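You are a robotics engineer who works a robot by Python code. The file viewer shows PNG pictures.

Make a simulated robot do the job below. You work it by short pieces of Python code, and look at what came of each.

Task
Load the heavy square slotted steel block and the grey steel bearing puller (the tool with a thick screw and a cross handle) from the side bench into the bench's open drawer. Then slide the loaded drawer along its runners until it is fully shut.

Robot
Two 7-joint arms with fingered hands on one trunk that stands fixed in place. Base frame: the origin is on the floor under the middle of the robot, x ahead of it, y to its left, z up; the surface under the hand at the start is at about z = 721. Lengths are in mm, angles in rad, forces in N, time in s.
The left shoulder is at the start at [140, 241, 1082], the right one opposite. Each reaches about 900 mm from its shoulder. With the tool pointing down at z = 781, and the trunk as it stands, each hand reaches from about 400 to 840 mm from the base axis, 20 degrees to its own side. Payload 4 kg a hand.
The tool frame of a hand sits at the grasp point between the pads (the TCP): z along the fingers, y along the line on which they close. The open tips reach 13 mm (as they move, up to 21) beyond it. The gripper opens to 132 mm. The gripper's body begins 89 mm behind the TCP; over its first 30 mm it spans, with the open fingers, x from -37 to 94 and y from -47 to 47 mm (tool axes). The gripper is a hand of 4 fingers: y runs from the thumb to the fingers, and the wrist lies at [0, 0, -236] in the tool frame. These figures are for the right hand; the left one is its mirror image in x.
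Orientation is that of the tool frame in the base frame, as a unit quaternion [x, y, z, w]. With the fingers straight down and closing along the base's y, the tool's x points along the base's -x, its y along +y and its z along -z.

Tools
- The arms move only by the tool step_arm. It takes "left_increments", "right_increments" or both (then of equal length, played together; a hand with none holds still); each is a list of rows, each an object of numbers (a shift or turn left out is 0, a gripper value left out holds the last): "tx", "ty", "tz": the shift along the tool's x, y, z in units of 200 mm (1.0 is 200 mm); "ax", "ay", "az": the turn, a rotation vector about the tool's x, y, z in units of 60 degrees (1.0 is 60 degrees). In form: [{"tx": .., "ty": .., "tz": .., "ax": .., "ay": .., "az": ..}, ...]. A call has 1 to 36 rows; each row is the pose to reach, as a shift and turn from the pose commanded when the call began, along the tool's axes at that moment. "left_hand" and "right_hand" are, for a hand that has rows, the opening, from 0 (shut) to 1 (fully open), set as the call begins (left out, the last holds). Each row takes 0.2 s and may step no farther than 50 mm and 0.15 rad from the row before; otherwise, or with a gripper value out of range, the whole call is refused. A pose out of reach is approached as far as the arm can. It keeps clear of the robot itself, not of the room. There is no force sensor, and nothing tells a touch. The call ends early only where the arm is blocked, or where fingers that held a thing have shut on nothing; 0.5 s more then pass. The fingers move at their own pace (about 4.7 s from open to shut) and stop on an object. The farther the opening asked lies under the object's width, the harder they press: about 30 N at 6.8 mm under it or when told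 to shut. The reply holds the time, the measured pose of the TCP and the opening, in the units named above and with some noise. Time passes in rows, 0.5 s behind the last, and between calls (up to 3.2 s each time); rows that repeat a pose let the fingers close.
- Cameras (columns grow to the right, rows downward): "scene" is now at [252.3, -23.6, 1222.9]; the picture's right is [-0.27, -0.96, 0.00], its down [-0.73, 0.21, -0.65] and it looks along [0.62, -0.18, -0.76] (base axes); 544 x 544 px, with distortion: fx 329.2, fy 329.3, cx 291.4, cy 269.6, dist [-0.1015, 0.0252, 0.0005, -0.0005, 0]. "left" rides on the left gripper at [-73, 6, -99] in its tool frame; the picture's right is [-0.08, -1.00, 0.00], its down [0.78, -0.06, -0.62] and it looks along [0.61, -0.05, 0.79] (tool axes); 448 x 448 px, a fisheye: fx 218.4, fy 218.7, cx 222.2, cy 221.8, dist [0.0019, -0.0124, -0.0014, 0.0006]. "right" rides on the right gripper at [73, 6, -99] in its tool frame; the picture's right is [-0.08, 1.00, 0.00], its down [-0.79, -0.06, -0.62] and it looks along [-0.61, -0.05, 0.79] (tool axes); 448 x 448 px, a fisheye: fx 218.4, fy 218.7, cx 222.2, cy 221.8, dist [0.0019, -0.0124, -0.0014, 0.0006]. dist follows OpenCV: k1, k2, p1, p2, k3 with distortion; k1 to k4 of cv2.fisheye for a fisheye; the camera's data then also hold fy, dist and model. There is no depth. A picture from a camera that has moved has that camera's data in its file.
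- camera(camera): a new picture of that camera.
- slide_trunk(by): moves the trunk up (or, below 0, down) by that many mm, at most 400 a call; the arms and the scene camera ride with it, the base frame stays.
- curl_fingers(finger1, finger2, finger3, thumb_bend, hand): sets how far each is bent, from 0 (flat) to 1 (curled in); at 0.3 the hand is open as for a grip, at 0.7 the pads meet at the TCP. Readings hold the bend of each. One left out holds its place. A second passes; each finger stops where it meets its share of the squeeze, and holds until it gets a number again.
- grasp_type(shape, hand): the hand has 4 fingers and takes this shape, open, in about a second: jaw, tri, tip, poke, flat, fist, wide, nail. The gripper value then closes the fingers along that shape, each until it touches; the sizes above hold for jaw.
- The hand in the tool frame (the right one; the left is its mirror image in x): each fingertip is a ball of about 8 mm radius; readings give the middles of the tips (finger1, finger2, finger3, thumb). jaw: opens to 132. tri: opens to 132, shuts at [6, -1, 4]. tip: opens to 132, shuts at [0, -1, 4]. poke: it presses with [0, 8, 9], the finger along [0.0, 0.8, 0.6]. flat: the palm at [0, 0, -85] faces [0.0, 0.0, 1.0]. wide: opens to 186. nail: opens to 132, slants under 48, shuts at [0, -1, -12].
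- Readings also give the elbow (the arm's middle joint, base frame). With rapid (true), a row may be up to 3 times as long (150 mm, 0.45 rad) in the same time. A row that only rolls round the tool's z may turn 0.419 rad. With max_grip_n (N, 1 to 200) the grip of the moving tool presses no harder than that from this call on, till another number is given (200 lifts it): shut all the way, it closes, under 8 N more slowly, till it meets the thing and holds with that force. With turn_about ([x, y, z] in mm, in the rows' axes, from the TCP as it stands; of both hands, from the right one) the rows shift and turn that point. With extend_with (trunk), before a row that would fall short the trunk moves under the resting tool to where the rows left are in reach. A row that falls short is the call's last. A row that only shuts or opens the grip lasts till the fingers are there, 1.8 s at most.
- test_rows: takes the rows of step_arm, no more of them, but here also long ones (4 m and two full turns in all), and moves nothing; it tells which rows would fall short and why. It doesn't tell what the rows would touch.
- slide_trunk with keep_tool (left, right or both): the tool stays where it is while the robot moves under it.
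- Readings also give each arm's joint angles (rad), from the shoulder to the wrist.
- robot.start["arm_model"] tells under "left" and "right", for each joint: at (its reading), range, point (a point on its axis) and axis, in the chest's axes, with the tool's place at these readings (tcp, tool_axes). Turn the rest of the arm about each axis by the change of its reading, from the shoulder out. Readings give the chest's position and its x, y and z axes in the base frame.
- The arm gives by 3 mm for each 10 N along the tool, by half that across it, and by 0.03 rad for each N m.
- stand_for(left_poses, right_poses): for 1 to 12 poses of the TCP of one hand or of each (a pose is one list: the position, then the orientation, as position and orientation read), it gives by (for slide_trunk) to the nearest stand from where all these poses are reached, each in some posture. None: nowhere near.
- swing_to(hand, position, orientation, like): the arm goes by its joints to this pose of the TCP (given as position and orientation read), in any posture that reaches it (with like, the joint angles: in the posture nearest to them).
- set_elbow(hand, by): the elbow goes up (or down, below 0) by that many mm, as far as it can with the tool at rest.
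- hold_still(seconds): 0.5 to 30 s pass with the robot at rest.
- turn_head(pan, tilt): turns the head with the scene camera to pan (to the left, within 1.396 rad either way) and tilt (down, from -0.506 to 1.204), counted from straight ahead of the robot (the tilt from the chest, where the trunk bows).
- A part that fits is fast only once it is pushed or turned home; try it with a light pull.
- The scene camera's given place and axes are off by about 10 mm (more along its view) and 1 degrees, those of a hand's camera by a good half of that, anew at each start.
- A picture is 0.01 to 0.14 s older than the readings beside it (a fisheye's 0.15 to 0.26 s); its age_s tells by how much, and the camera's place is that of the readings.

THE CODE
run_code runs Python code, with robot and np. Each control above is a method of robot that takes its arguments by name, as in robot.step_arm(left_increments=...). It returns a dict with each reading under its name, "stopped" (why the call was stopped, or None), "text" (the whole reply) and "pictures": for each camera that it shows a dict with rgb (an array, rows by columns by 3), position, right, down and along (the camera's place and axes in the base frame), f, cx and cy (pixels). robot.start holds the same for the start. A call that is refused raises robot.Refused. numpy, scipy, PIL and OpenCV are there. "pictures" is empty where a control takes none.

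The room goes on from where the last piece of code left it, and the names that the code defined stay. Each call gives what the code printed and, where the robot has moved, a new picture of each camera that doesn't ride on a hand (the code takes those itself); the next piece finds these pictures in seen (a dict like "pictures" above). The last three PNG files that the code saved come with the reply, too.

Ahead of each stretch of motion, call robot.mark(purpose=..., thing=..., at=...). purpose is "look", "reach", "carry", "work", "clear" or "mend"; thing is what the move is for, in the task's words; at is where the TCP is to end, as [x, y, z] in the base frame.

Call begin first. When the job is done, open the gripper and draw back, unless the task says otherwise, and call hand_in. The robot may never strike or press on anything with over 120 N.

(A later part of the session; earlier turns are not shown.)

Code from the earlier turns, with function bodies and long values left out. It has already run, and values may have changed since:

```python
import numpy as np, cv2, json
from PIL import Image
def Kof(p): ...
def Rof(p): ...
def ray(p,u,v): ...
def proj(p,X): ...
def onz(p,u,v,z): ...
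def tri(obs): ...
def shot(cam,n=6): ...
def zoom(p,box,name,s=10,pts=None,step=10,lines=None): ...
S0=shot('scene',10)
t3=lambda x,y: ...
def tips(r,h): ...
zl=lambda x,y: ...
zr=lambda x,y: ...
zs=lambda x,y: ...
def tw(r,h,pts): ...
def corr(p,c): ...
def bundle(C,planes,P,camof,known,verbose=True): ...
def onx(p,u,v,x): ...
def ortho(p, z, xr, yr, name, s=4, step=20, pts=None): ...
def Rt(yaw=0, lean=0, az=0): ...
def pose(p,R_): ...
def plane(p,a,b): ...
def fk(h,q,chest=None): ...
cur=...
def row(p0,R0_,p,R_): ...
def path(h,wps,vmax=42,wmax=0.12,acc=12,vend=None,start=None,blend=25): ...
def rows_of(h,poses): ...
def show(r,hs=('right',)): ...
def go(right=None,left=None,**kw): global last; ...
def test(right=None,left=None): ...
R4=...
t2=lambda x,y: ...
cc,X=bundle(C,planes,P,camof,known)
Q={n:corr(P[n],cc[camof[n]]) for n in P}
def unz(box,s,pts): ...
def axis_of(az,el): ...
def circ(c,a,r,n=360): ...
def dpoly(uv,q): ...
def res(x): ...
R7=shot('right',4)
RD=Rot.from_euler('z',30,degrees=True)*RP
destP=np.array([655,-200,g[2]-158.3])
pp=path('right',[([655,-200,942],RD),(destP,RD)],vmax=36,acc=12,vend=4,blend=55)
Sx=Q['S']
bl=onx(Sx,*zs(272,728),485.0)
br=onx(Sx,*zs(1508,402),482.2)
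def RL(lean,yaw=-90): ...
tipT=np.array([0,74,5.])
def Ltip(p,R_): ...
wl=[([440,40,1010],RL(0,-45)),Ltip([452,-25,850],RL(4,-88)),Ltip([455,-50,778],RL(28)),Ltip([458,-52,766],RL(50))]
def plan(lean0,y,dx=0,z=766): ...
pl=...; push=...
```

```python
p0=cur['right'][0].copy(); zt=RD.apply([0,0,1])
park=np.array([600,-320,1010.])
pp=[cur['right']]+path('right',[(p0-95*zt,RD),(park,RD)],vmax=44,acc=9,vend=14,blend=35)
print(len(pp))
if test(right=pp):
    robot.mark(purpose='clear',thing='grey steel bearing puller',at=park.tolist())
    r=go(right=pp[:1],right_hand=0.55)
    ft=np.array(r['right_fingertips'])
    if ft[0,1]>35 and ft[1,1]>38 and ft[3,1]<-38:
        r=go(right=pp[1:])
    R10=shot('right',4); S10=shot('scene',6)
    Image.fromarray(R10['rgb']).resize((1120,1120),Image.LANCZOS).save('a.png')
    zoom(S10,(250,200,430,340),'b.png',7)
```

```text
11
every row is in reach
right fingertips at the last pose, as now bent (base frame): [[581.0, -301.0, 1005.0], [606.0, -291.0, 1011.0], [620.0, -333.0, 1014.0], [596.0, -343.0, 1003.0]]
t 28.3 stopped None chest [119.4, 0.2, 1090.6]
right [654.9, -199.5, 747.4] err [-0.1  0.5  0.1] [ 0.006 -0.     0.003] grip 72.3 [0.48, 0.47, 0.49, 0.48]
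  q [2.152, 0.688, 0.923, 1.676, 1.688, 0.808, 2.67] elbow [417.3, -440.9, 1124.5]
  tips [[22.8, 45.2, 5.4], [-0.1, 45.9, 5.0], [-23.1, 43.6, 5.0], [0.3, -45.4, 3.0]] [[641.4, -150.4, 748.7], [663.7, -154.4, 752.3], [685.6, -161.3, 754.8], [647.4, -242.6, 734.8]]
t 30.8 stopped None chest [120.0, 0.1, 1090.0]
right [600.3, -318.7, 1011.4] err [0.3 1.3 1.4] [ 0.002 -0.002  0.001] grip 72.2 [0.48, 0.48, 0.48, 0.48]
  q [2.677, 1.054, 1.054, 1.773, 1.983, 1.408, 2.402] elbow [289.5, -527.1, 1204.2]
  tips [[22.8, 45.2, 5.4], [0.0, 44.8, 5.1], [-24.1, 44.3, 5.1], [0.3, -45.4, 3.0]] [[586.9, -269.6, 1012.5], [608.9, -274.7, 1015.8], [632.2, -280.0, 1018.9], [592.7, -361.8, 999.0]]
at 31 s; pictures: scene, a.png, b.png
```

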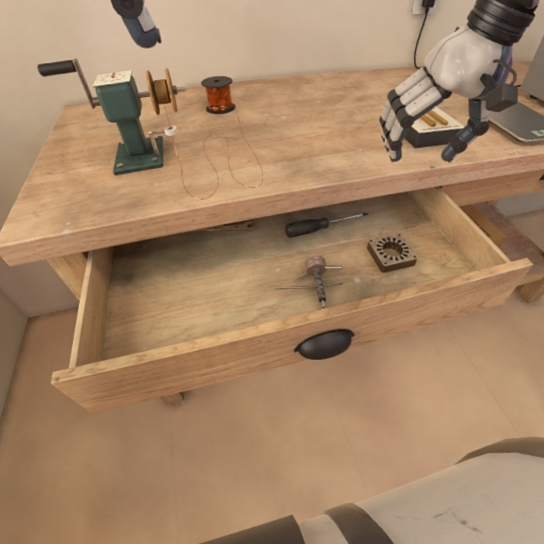

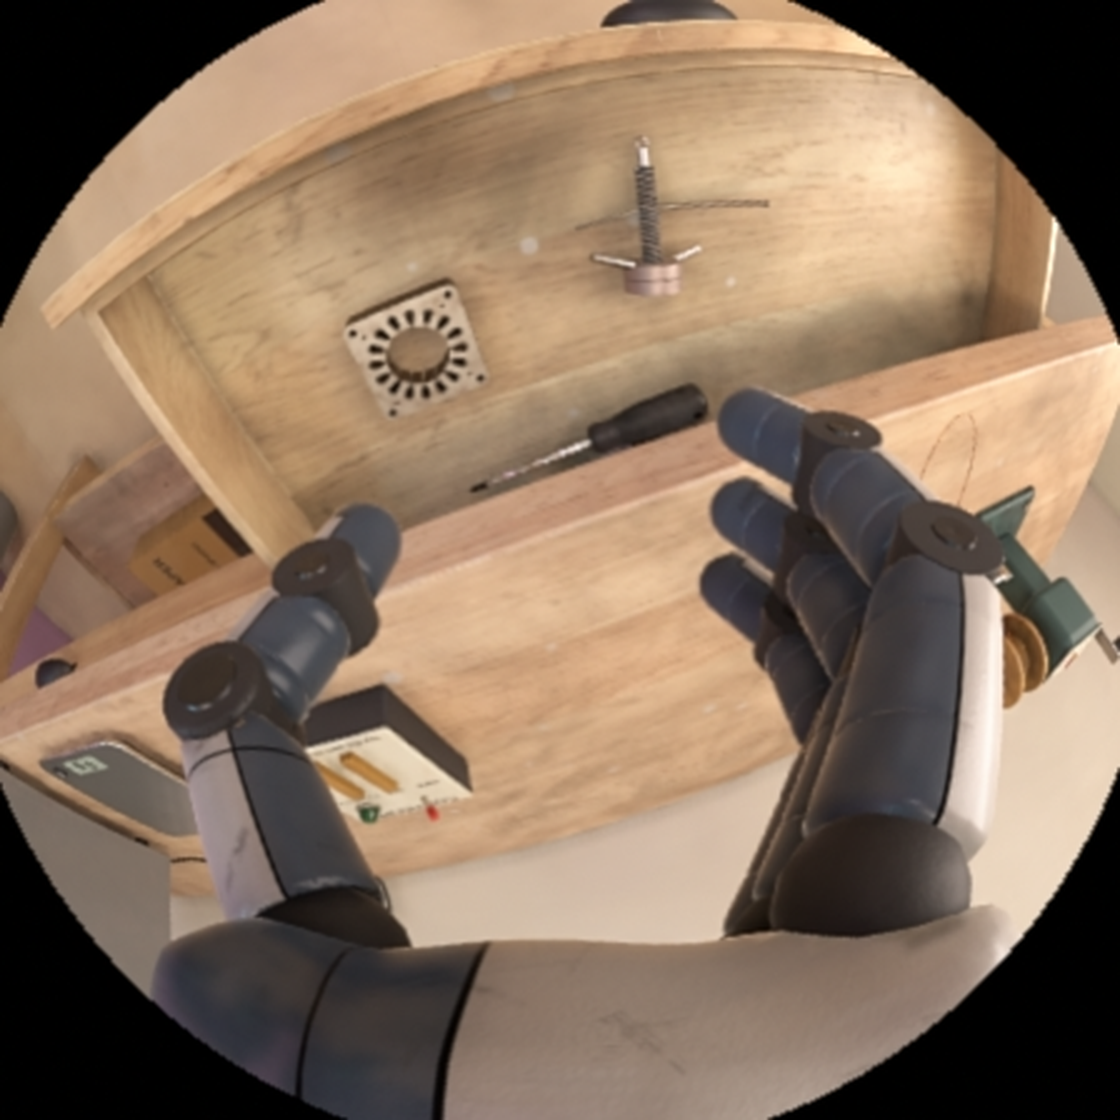

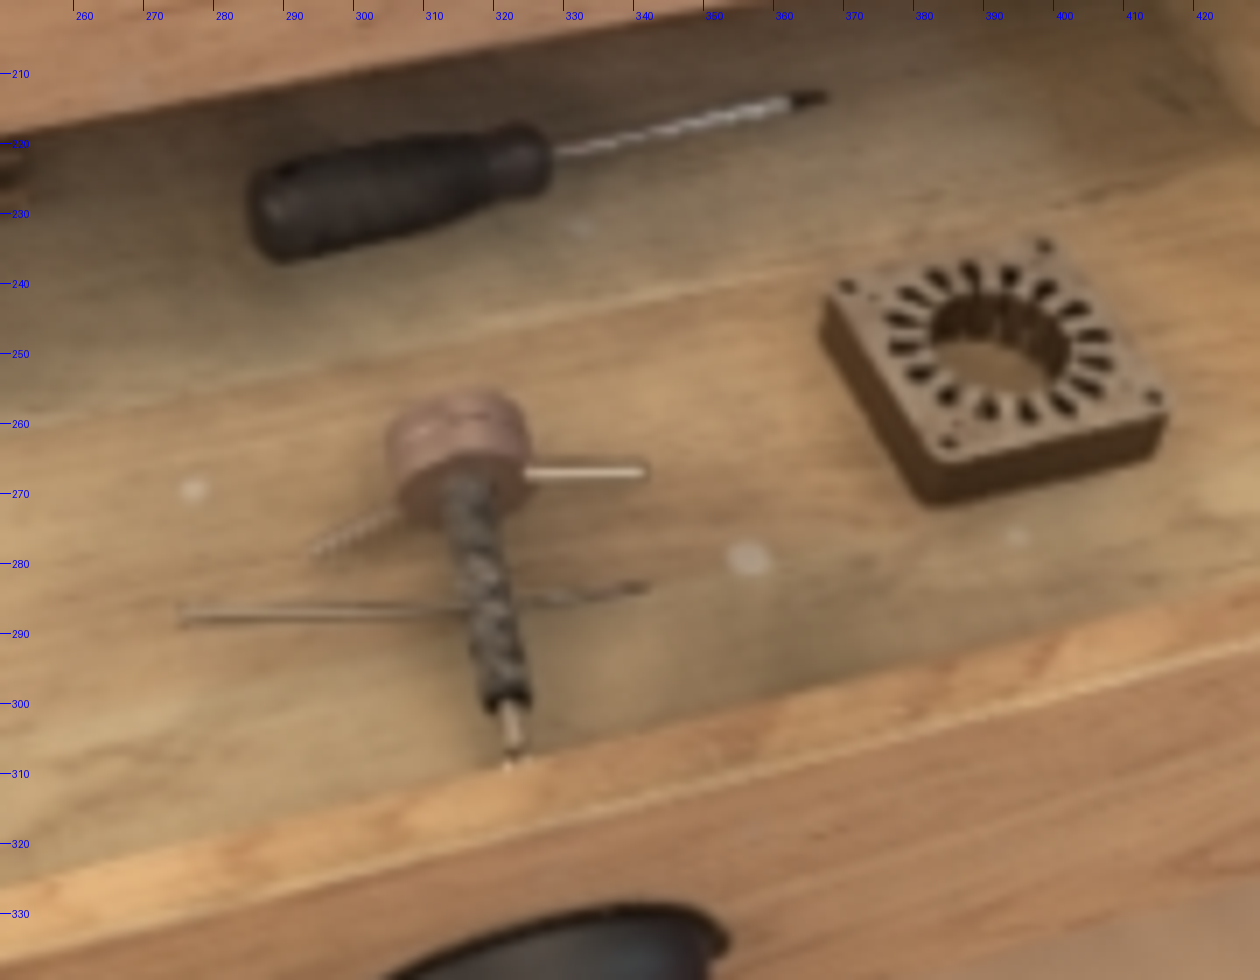

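```python
pl=plan(30,-50)
robot.mark(purpose='reach',thing='drawer',at=pl[-1][0].tolist())
r=go(left=pl)
L1=shot('left',4); S11=shot('scene',4)
Image.fromarray(L1['rgb']).resize((1120,1120),Image.LANCZOS).save('a.png')
```

```text
t 35.6 stopped None chest [119.8, 0.1, 1090.1]
left [396.7, -48.9, 733.1] err [ 1.3  1.1 -0.2] [-0.001 -0.003  0.003] grip 131.8 [0.3, 0.3, 0.3, 0.3]
  q [2.026, -0.202, 1.025, 2.208, -2.173, -1.489, 2.555] elbow [470.7, 148.6, 1101.5]
  tips [[-22.5, 74.6, 4.8], [-0.8, 74.1, 5.3], [23.3, 73.1, 4.2], [-0.3, -75.8, 3.4]] [[463.7, -71.2, 766.4], [463.4, -49.5, 765.7], [462.0, -25.4, 766.2], [332.9, -49.4, 692.1]]
at 36 s; pictures: scene, a.png
```

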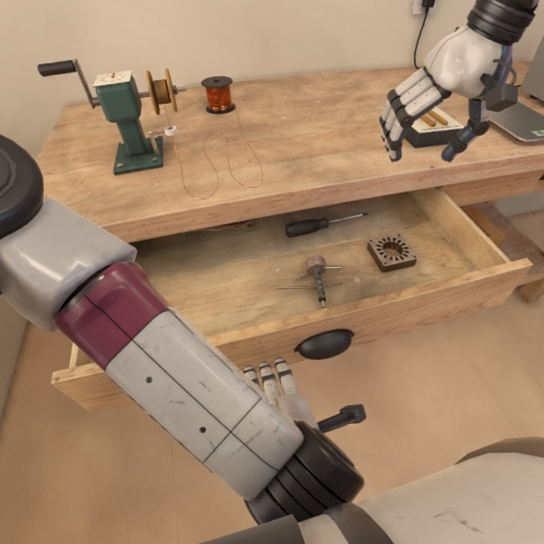

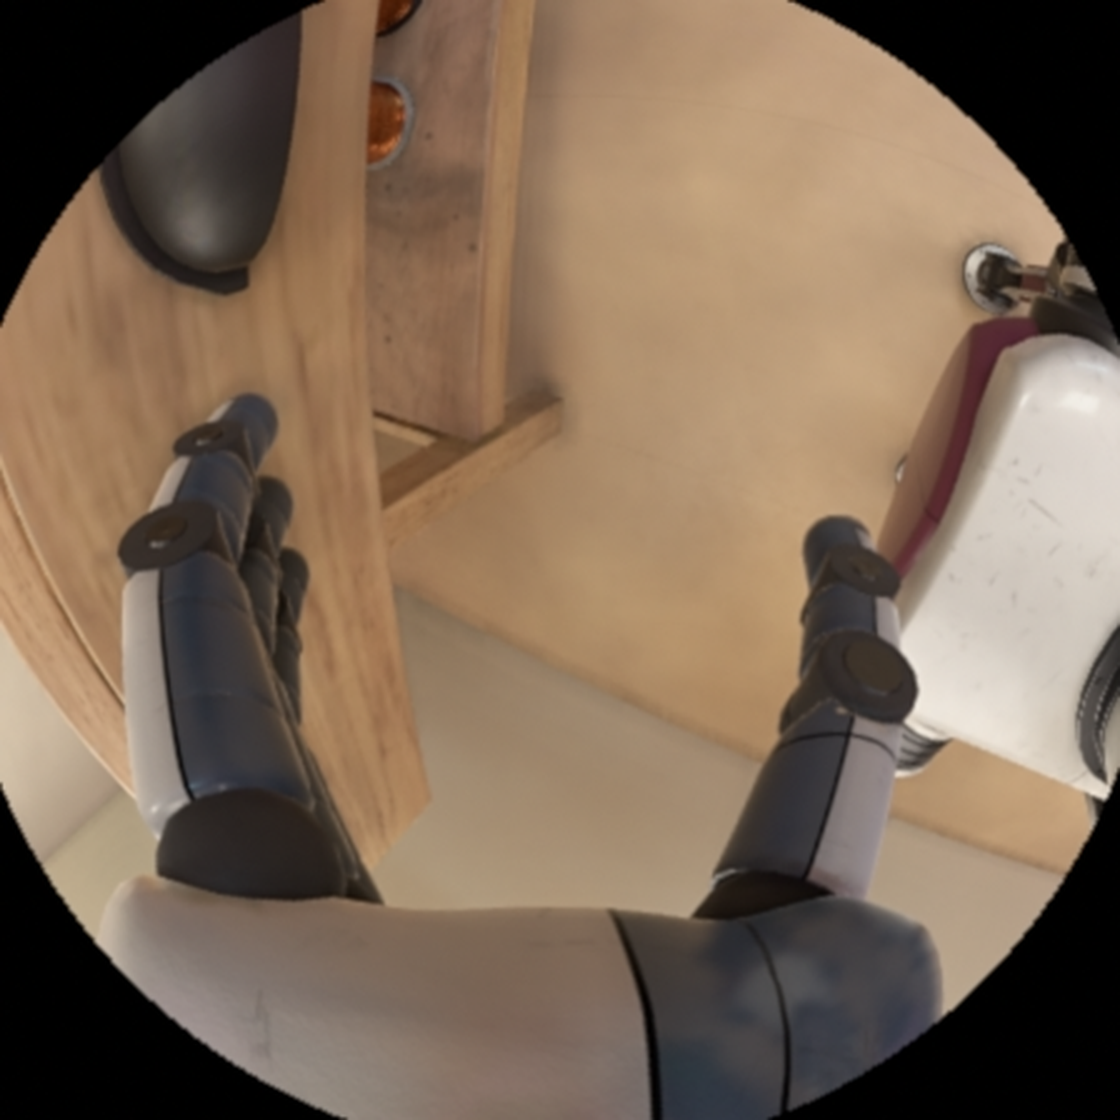

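```python
def leanx(x): 
    u=np.clip((x-462)/220,0,1); return 30+22*(1-(1-u)**1.3)
def pushpose(x): return Ltip([x,-50,766],RL(leanx(x)))
xs=[467,472,477,483,491,500,508,513]
pl=[pushpose(x) for x in xs]
if test(left=pl+[pushpose(x) for x in (550,600,650,700,760)]):
    robot.mark(purpose='work',thing='drawer',at=pushpose(752)[0].tolist())
    r=go(left=pl)
    L2=shot('left',4); S12=shot('scene',4); R12=shot('right',4)
    Image.fromarray(np.hstack([L2['rgb'],R12['rgb']])).resize((1792,896),Image.LANCZOS).save('a.png')
    q=corr(S12,cc['scene'])
    zoom(S12,(230,200,544,400),'b.png',5,step=20,pts=proj(q,[X['fR']+[d,0,0] for d in (0,20,40,60)]+[X['A']+[d,0,0] for d in (0,20,40,60)]))
```

```text
every row is in reach
left fingertips at the last pose, as now bent (base frame): [[760.0, -73.0, 766.0], [760.0, -50.0, 766.0], [760.0, -27.0, 766.0], [667.0, -50.0, 648.0]]
t 37.6 stopped None chest [120.5, 0.8, 1087.9]
left [446.8, -47.7, 726.1] err [-3.7  2.3 -0. ] [-0.003 -0.006  0.   ] grip 131.4 [0.31, 0.31, 0.31, 0.3]
  q [2.044, -0.202, 0.942, 2.129, -2.272, -1.466, 2.539] elbow [470.7, 148.2, 1104.8]
  tips [[-22.3, 72.1, 5.6], [-0.4, 73.3, 5.2], [23.0, 72.7, 5.9], [-0.3, -75.8, 3.4]] [[507.9, -69.9, 764.8], [508.6, -47.9, 765.8], [508.6, -24.6, 764.8], [388.1, -48.2, 678.0]]
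at 38 s; pictures: scene, a.png, b.png
```

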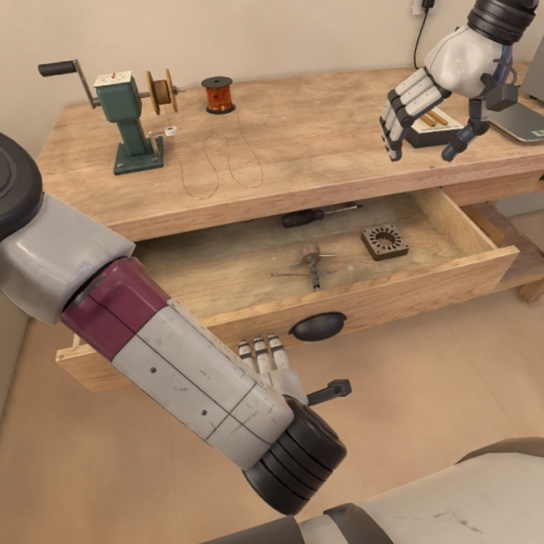

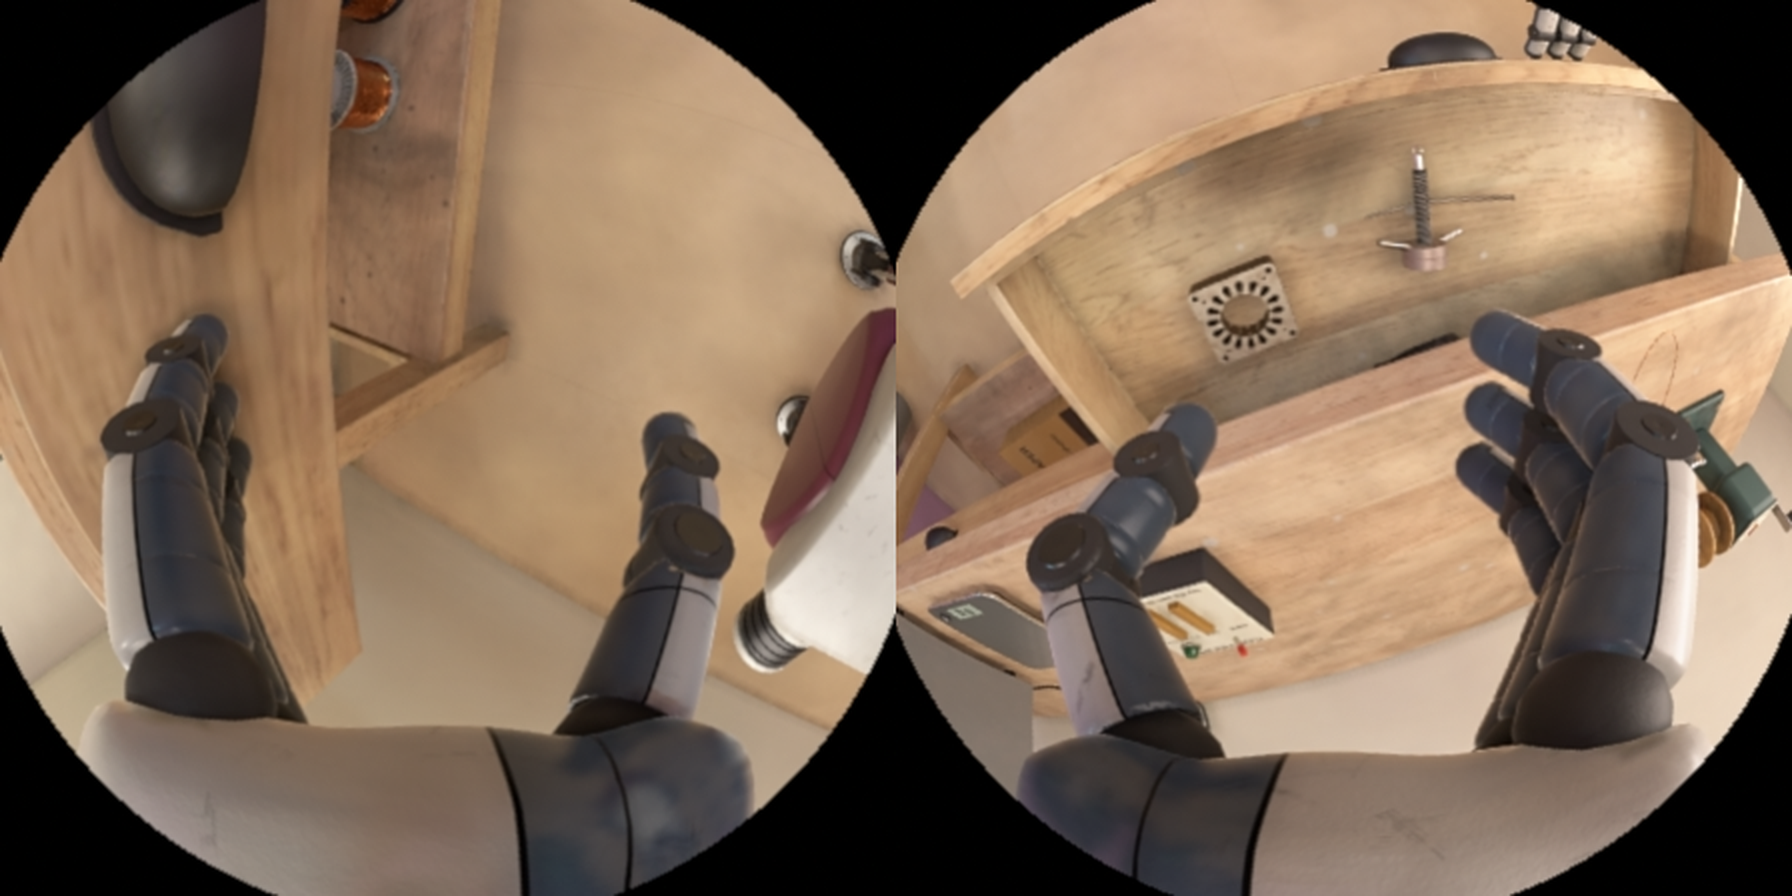

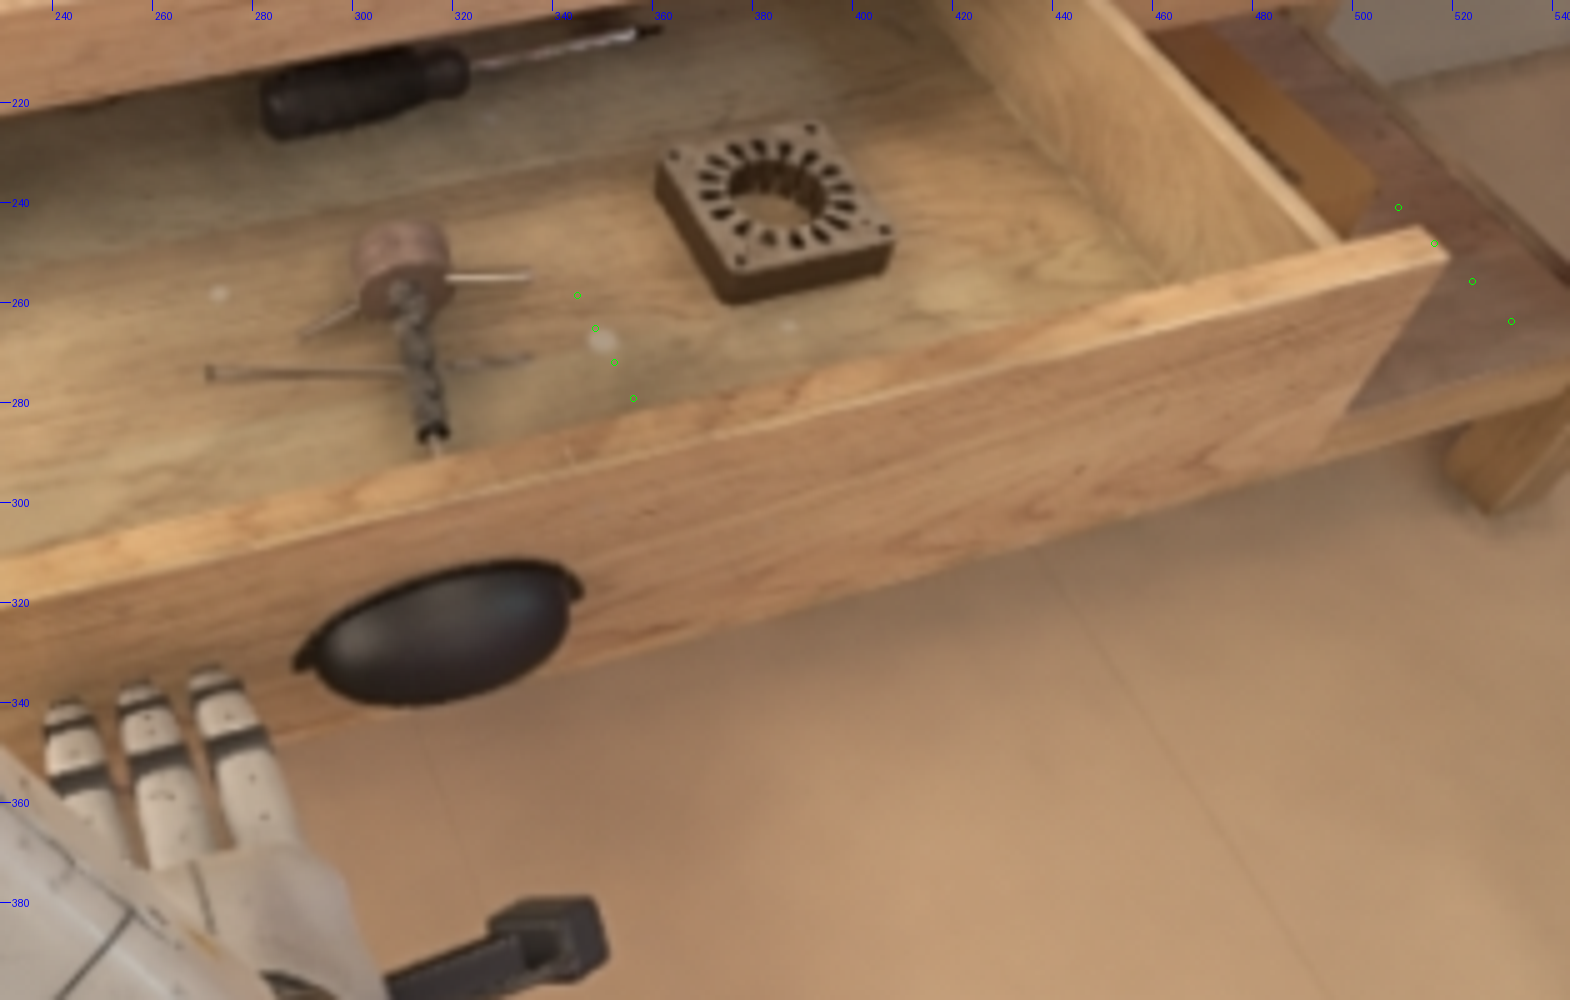

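```python
n=19; v=np.array([min(16,4*(i+1),3*(n-i)) for i in range(n)],float); xs=513+np.cumsum(v)*(742-513)/v.sum(); print(xs.round(0))
pl=[pushpose(x) for x in xs]
robot.mark(purpose='work',thing='drawer',at=pushpose(758)[0].tolist())
r=go(left=pl)
L3=shot('left',6); S13=shot('scene',8); R13=shot('right',4)
Image.fromarray(np.hstack([L3['rgb'],R13['rgb']])).resize((1792,896),Image.LANCZOS).save('a.png')
q=corr(S13,cc['scene'])
zoom(S13,(400,160,520,240),'b.png',10,lines=[proj(q,[[x,-539,827.7],[x,-539,709],[x,-450,709]]) for x in (745,)])
zoom(S13,(20,230,140,330),'c.png',9)
```

```text
[517. 524. 535. 550. 565. 580. 595. 610. 625. 640. 655. 670. 685. 700.
 714. 725. 734. 739. 742.]
t 42.0 stopped None chest [120.4, 0.8, 1087.8]
left [687.9, -51.7, 713.3] err [-4.6 -1.7  2.5] [-0.008 -0.019 -0.002] grip 131.4 [0.29, 0.29, 0.3, 0.29]
  q [2.009, -0.164, 0.733, 1.538, -2.508, -1.117, 2.316] elbow [474.9, 165.7, 1086.1]
  tips [[-23.4, 74.6, 4.5], [0.7, 73.9, 6.5], [22.6, 75.2, 4.3], [-0.5, -75.7, 3.3]] [[736.2, -74.8, 770.4], [737.5, -50.7, 768.5], [736.6, -28.8, 770.7], [645.1, -52.6, 650.8]]
at 42 s; pictures: scene, a.png, b.png, c.png
```

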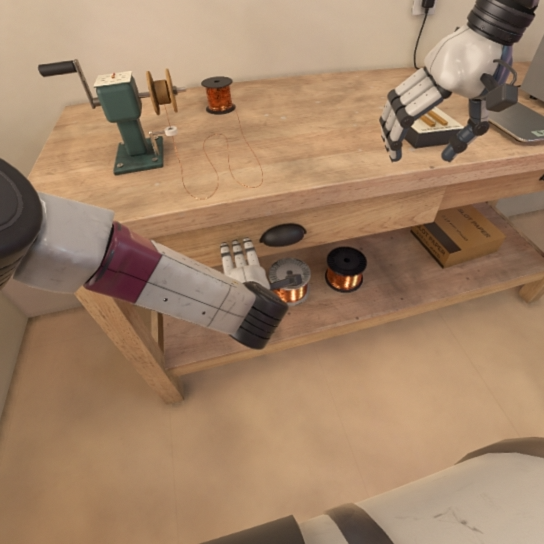

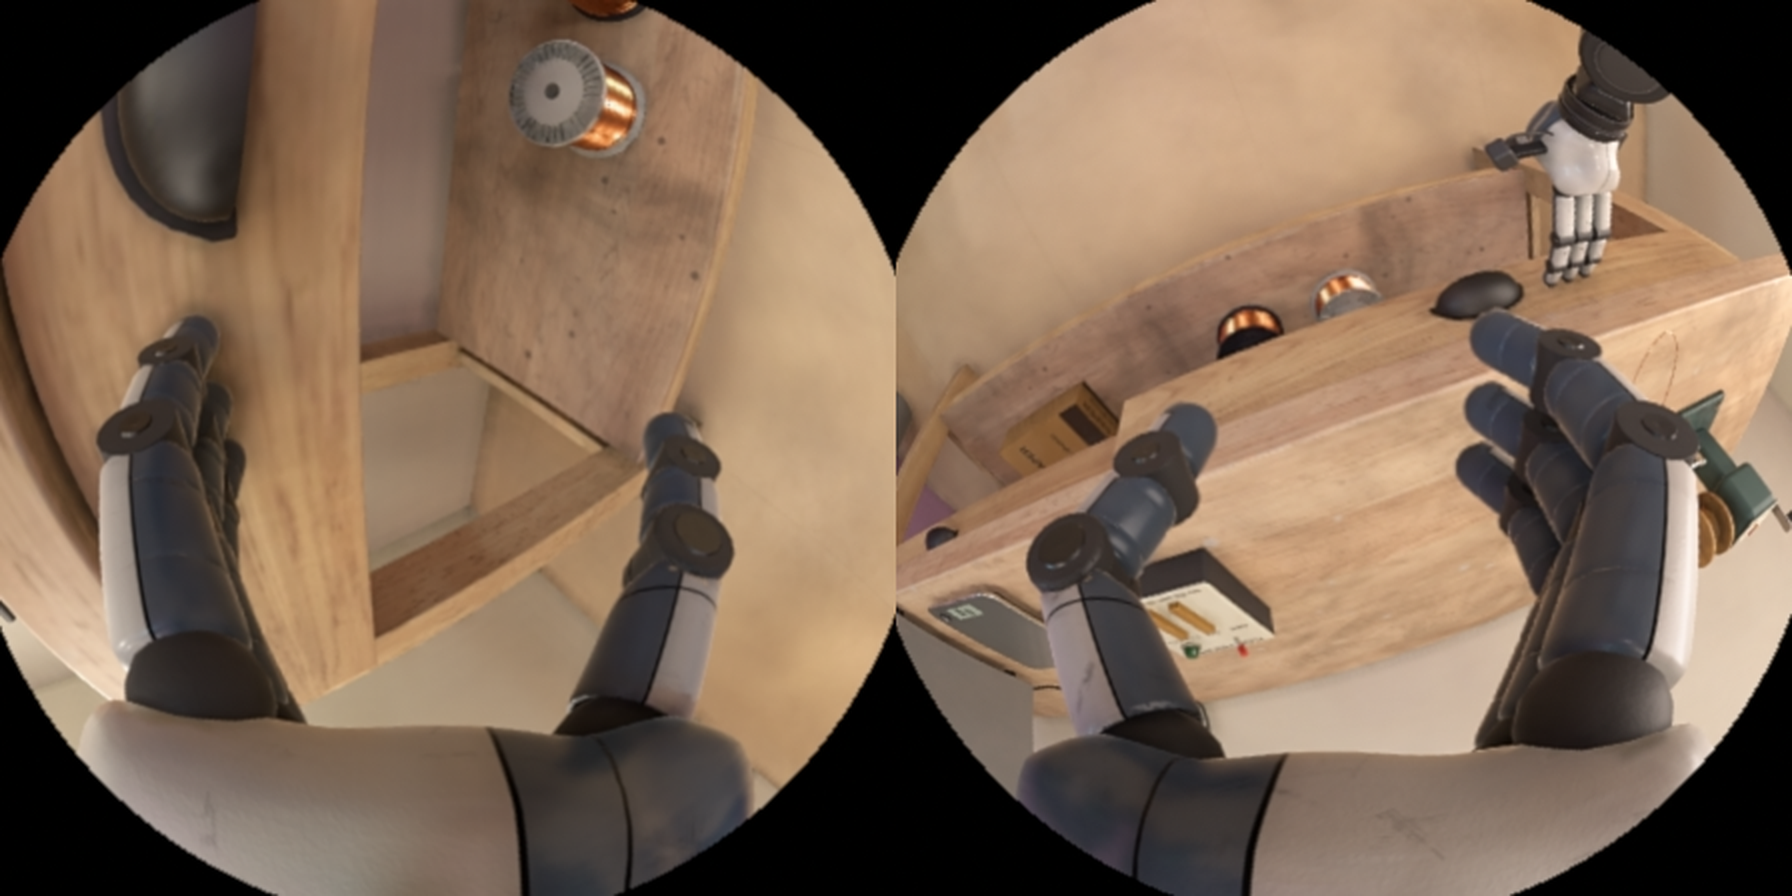

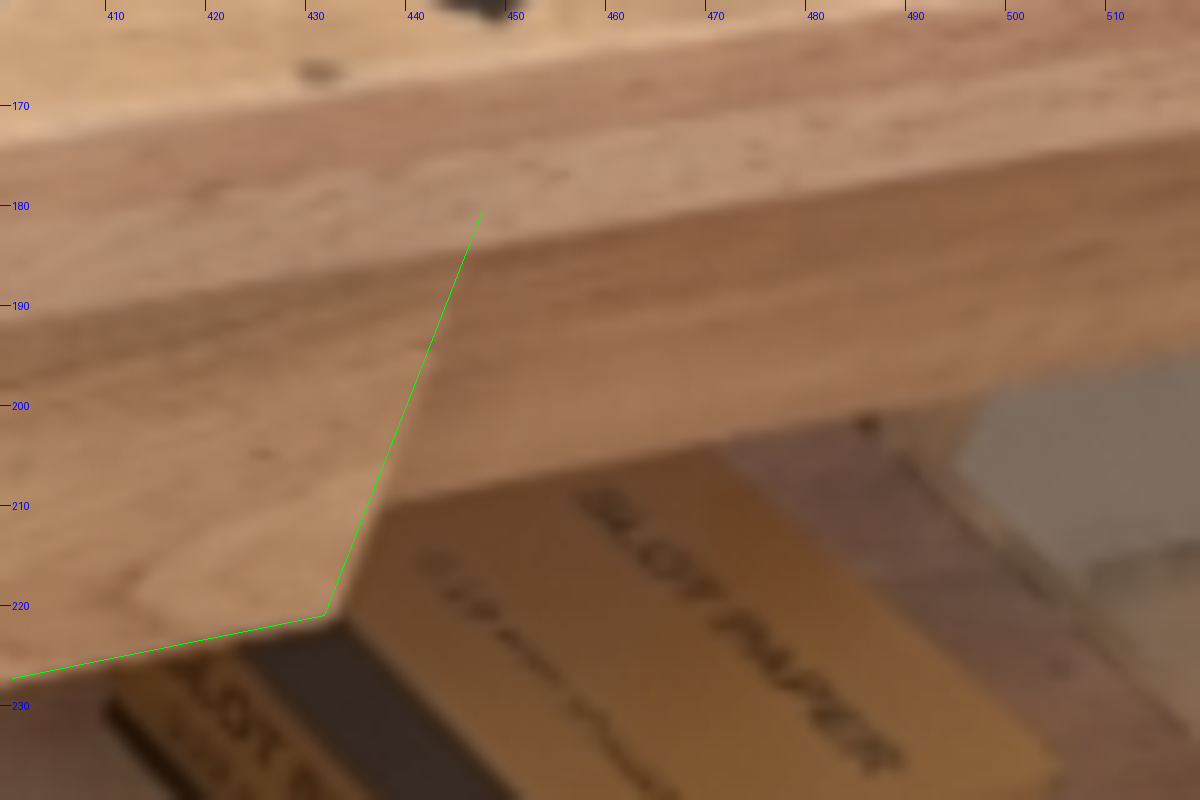

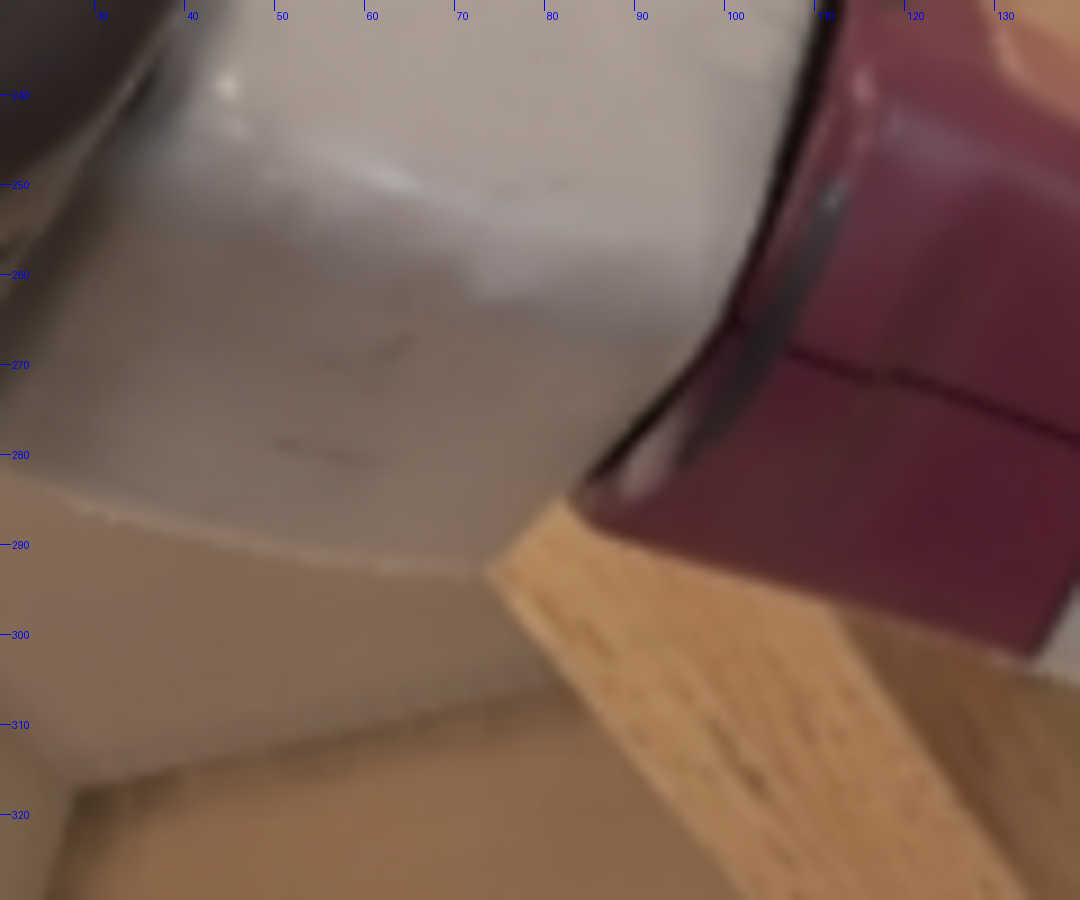

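```python
Q['R13']=corr(R13,cc['right']); Q['S13']=corr(S13,cc['scene']); Q['L3']=corr(L3,cc['left']); Q['L2']=corr(L2,cc['left'])
h=tri([(Sx,*zs(883,545)),(Q['R'],*zr(1053,179))]); print('own handle end',h)
print('nb handle end at same z',onz(Sx,539.2,179.2,h[0][2]))
print(tri([(Sx,539.2,179.2),(Q['R'],71.3,216.3)]))
for uv in [(408,207),(460,205.8),(500,197.9)]: pass
# neighbour's bottom edge: plane from the scene and from the right camera
def yline(obs):
    A=[];b=[]
    for p,u,v in obs:
        o,d=ray(p,u,v); n=np.array([d[2],-d[0]]); n/=np.linalg.norm(n); A.append(n); b.append(n@o[[0,2]])
    return np.linalg.lstsq(np.array(A),np.array(b),rcond=None)[0]
zoom(R13,(0,180,140,300),'a.png',9)
zoom(R4,(0,270,120,390),'b.png',9)
zoom(L3,(130,200,340,370),'c.png',6)
```

```text
own handle end (array([ 481.66540814, -100.42642097,  756.41761302]), [np.float64(1.00846353302116), np.float64(1.008463533021193)])
nb handle end at same z [ 776.14068836 -894.48980312  756.41761302]
(array([ 778.34214072, -907.36628783,  750.84975478]), [np.float64(4.864531889435152), np.float64(4.864531889435256)])
at 42 s; pictures: a.png, b.png, c.png
```

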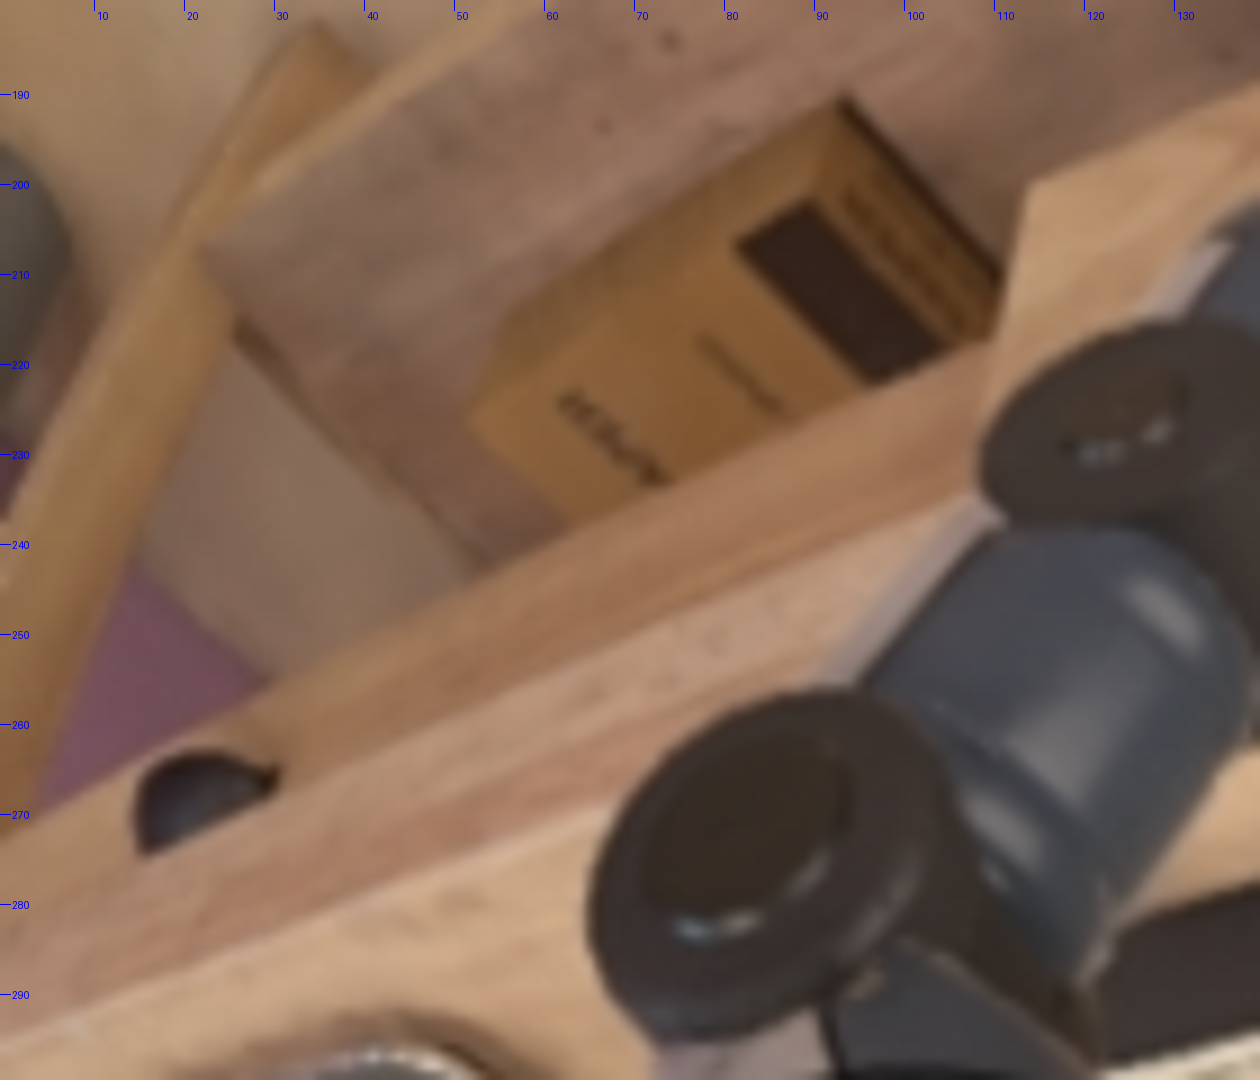

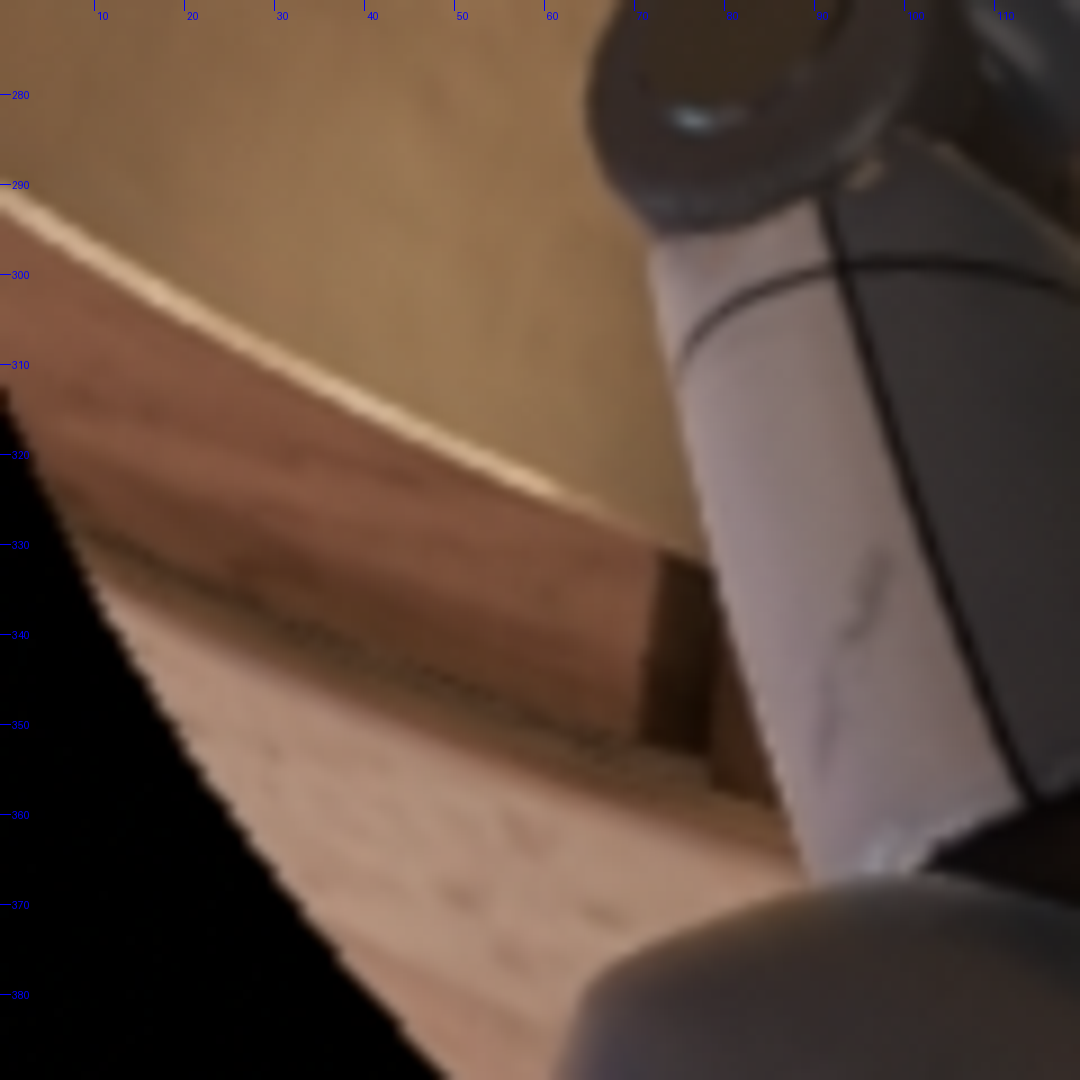

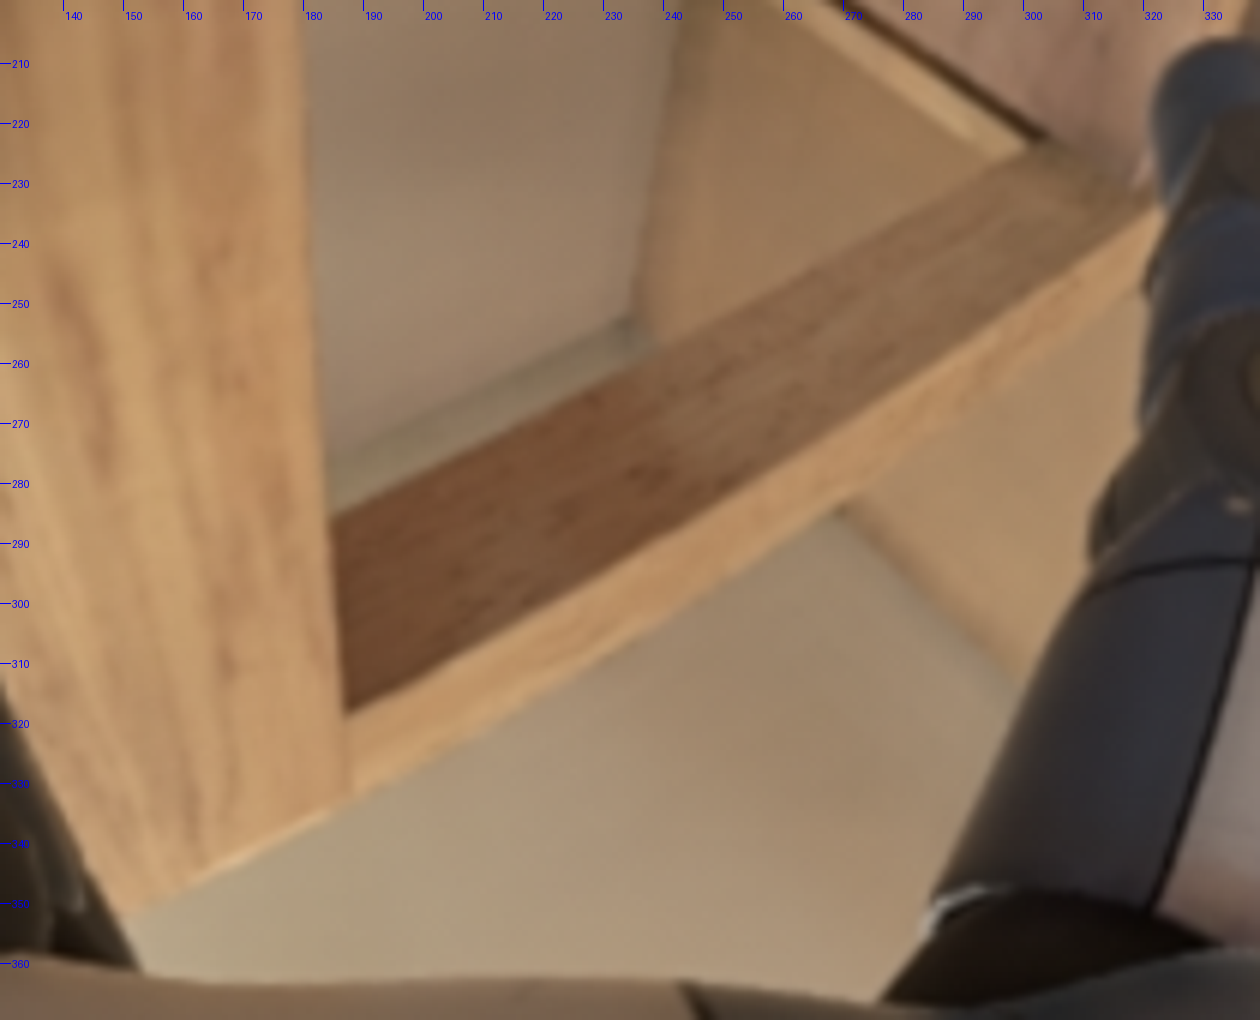

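```python
print('nb bottom edge',yline([(Sx,460,205.8),(Sx,500,197.9)]+[(Q['R13'],*uv) for uv in unz((0,180),9,[(870,385),(500,560)])]))
print('own bottom edge',yline([(Q['S13'],433.7,221.6),(Q['S13'],410,226.3)]+[(Q['R13'],*uv) for uv in unz((0,180),9,[(1030,185),(1250,87)])]))
print('nb handle',tri([(Sx,539.2,179.2),(Q['R13'],*unz((0,180),9,[(280,768)])[0])]))
def zline(obs):
    A=[];b=[]
    for p,u,v in obs:
        o,d=ray(p,u,v); n=np.array([d[1],-d[0]]); n/=np.linalg.norm(n); A.append(n); b.append(n@o[:2])
    return np.linalg.lstsq(np.array(A),np.array(b),rcond=None)[0]
print('leg inner front edge',zline([(Q['S13'],*uv) for uv in unz((20,230),9,[(832,612),(1025,895)])]+[(Q['L3'],*uv) for uv in unz((130,200),6,[(345,716),(820,435)])]))
```

```text
nb bottom edge [765.032638   723.63936491]
own bottom edge [738.21376923 713.12135111]
nb handle (array([ 770.69457926, -884.47259254,  760.64168389]), [np.float64(1.1814650909831523), np.float64(1.1814650909830606)])
leg inner front edge [770.83818765 242.5893171 ]
at 42 s; pictures: none, as the robot has not moved
```

```python
xs=[745,750,756,762,767,771,774,777]
pl=[pushpose(x) for x in xs]
robot.mark(purpose='work',thing='drawer',at=pl[-1][0].tolist())
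r=go(left=pl)
L4=shot('left',6); S14=shot('scene',8); R14=shot('right',6)
Image.fromarray(np.hstack([L4['rgb'],R14['rgb']])).resize((1792,896),Image.LANCZOS).save('a.png')
q=corr(S14,cc['scene'])
zoom(S14,(400,160,520,240),'b.png',10)
zoom(R14,(40,170,180,270),'c.png',9)
```

```text
t 44.1 stopped None chest [120.6, 0.7, 1087.7]
left [722.4, -50.7, 712.1] err [-5.1 -0.7  1.3] [-0.004 -0.019 -0.004] grip 131.6 [0.3, 0.3, 0.3, 0.3]
  q [1.993, -0.166, 0.723, 1.415, -2.487, -1.025, 2.246] elbow [475.7, 164.0, 1081.0]
  tips [[-22.5, 72.5, 5.0], [0.0, 75.1, 4.5], [23.3, 74.1, 5.3], [-0.1, -76.2, 4.1]] [[769.8, -73.1, 767.2], [771.1, -50.6, 769.4], [771.2, -27.3, 768.1], [679.9, -50.9, 648.7]]
at 44 s; pictures: scene, a.png, b.png, c.png
```

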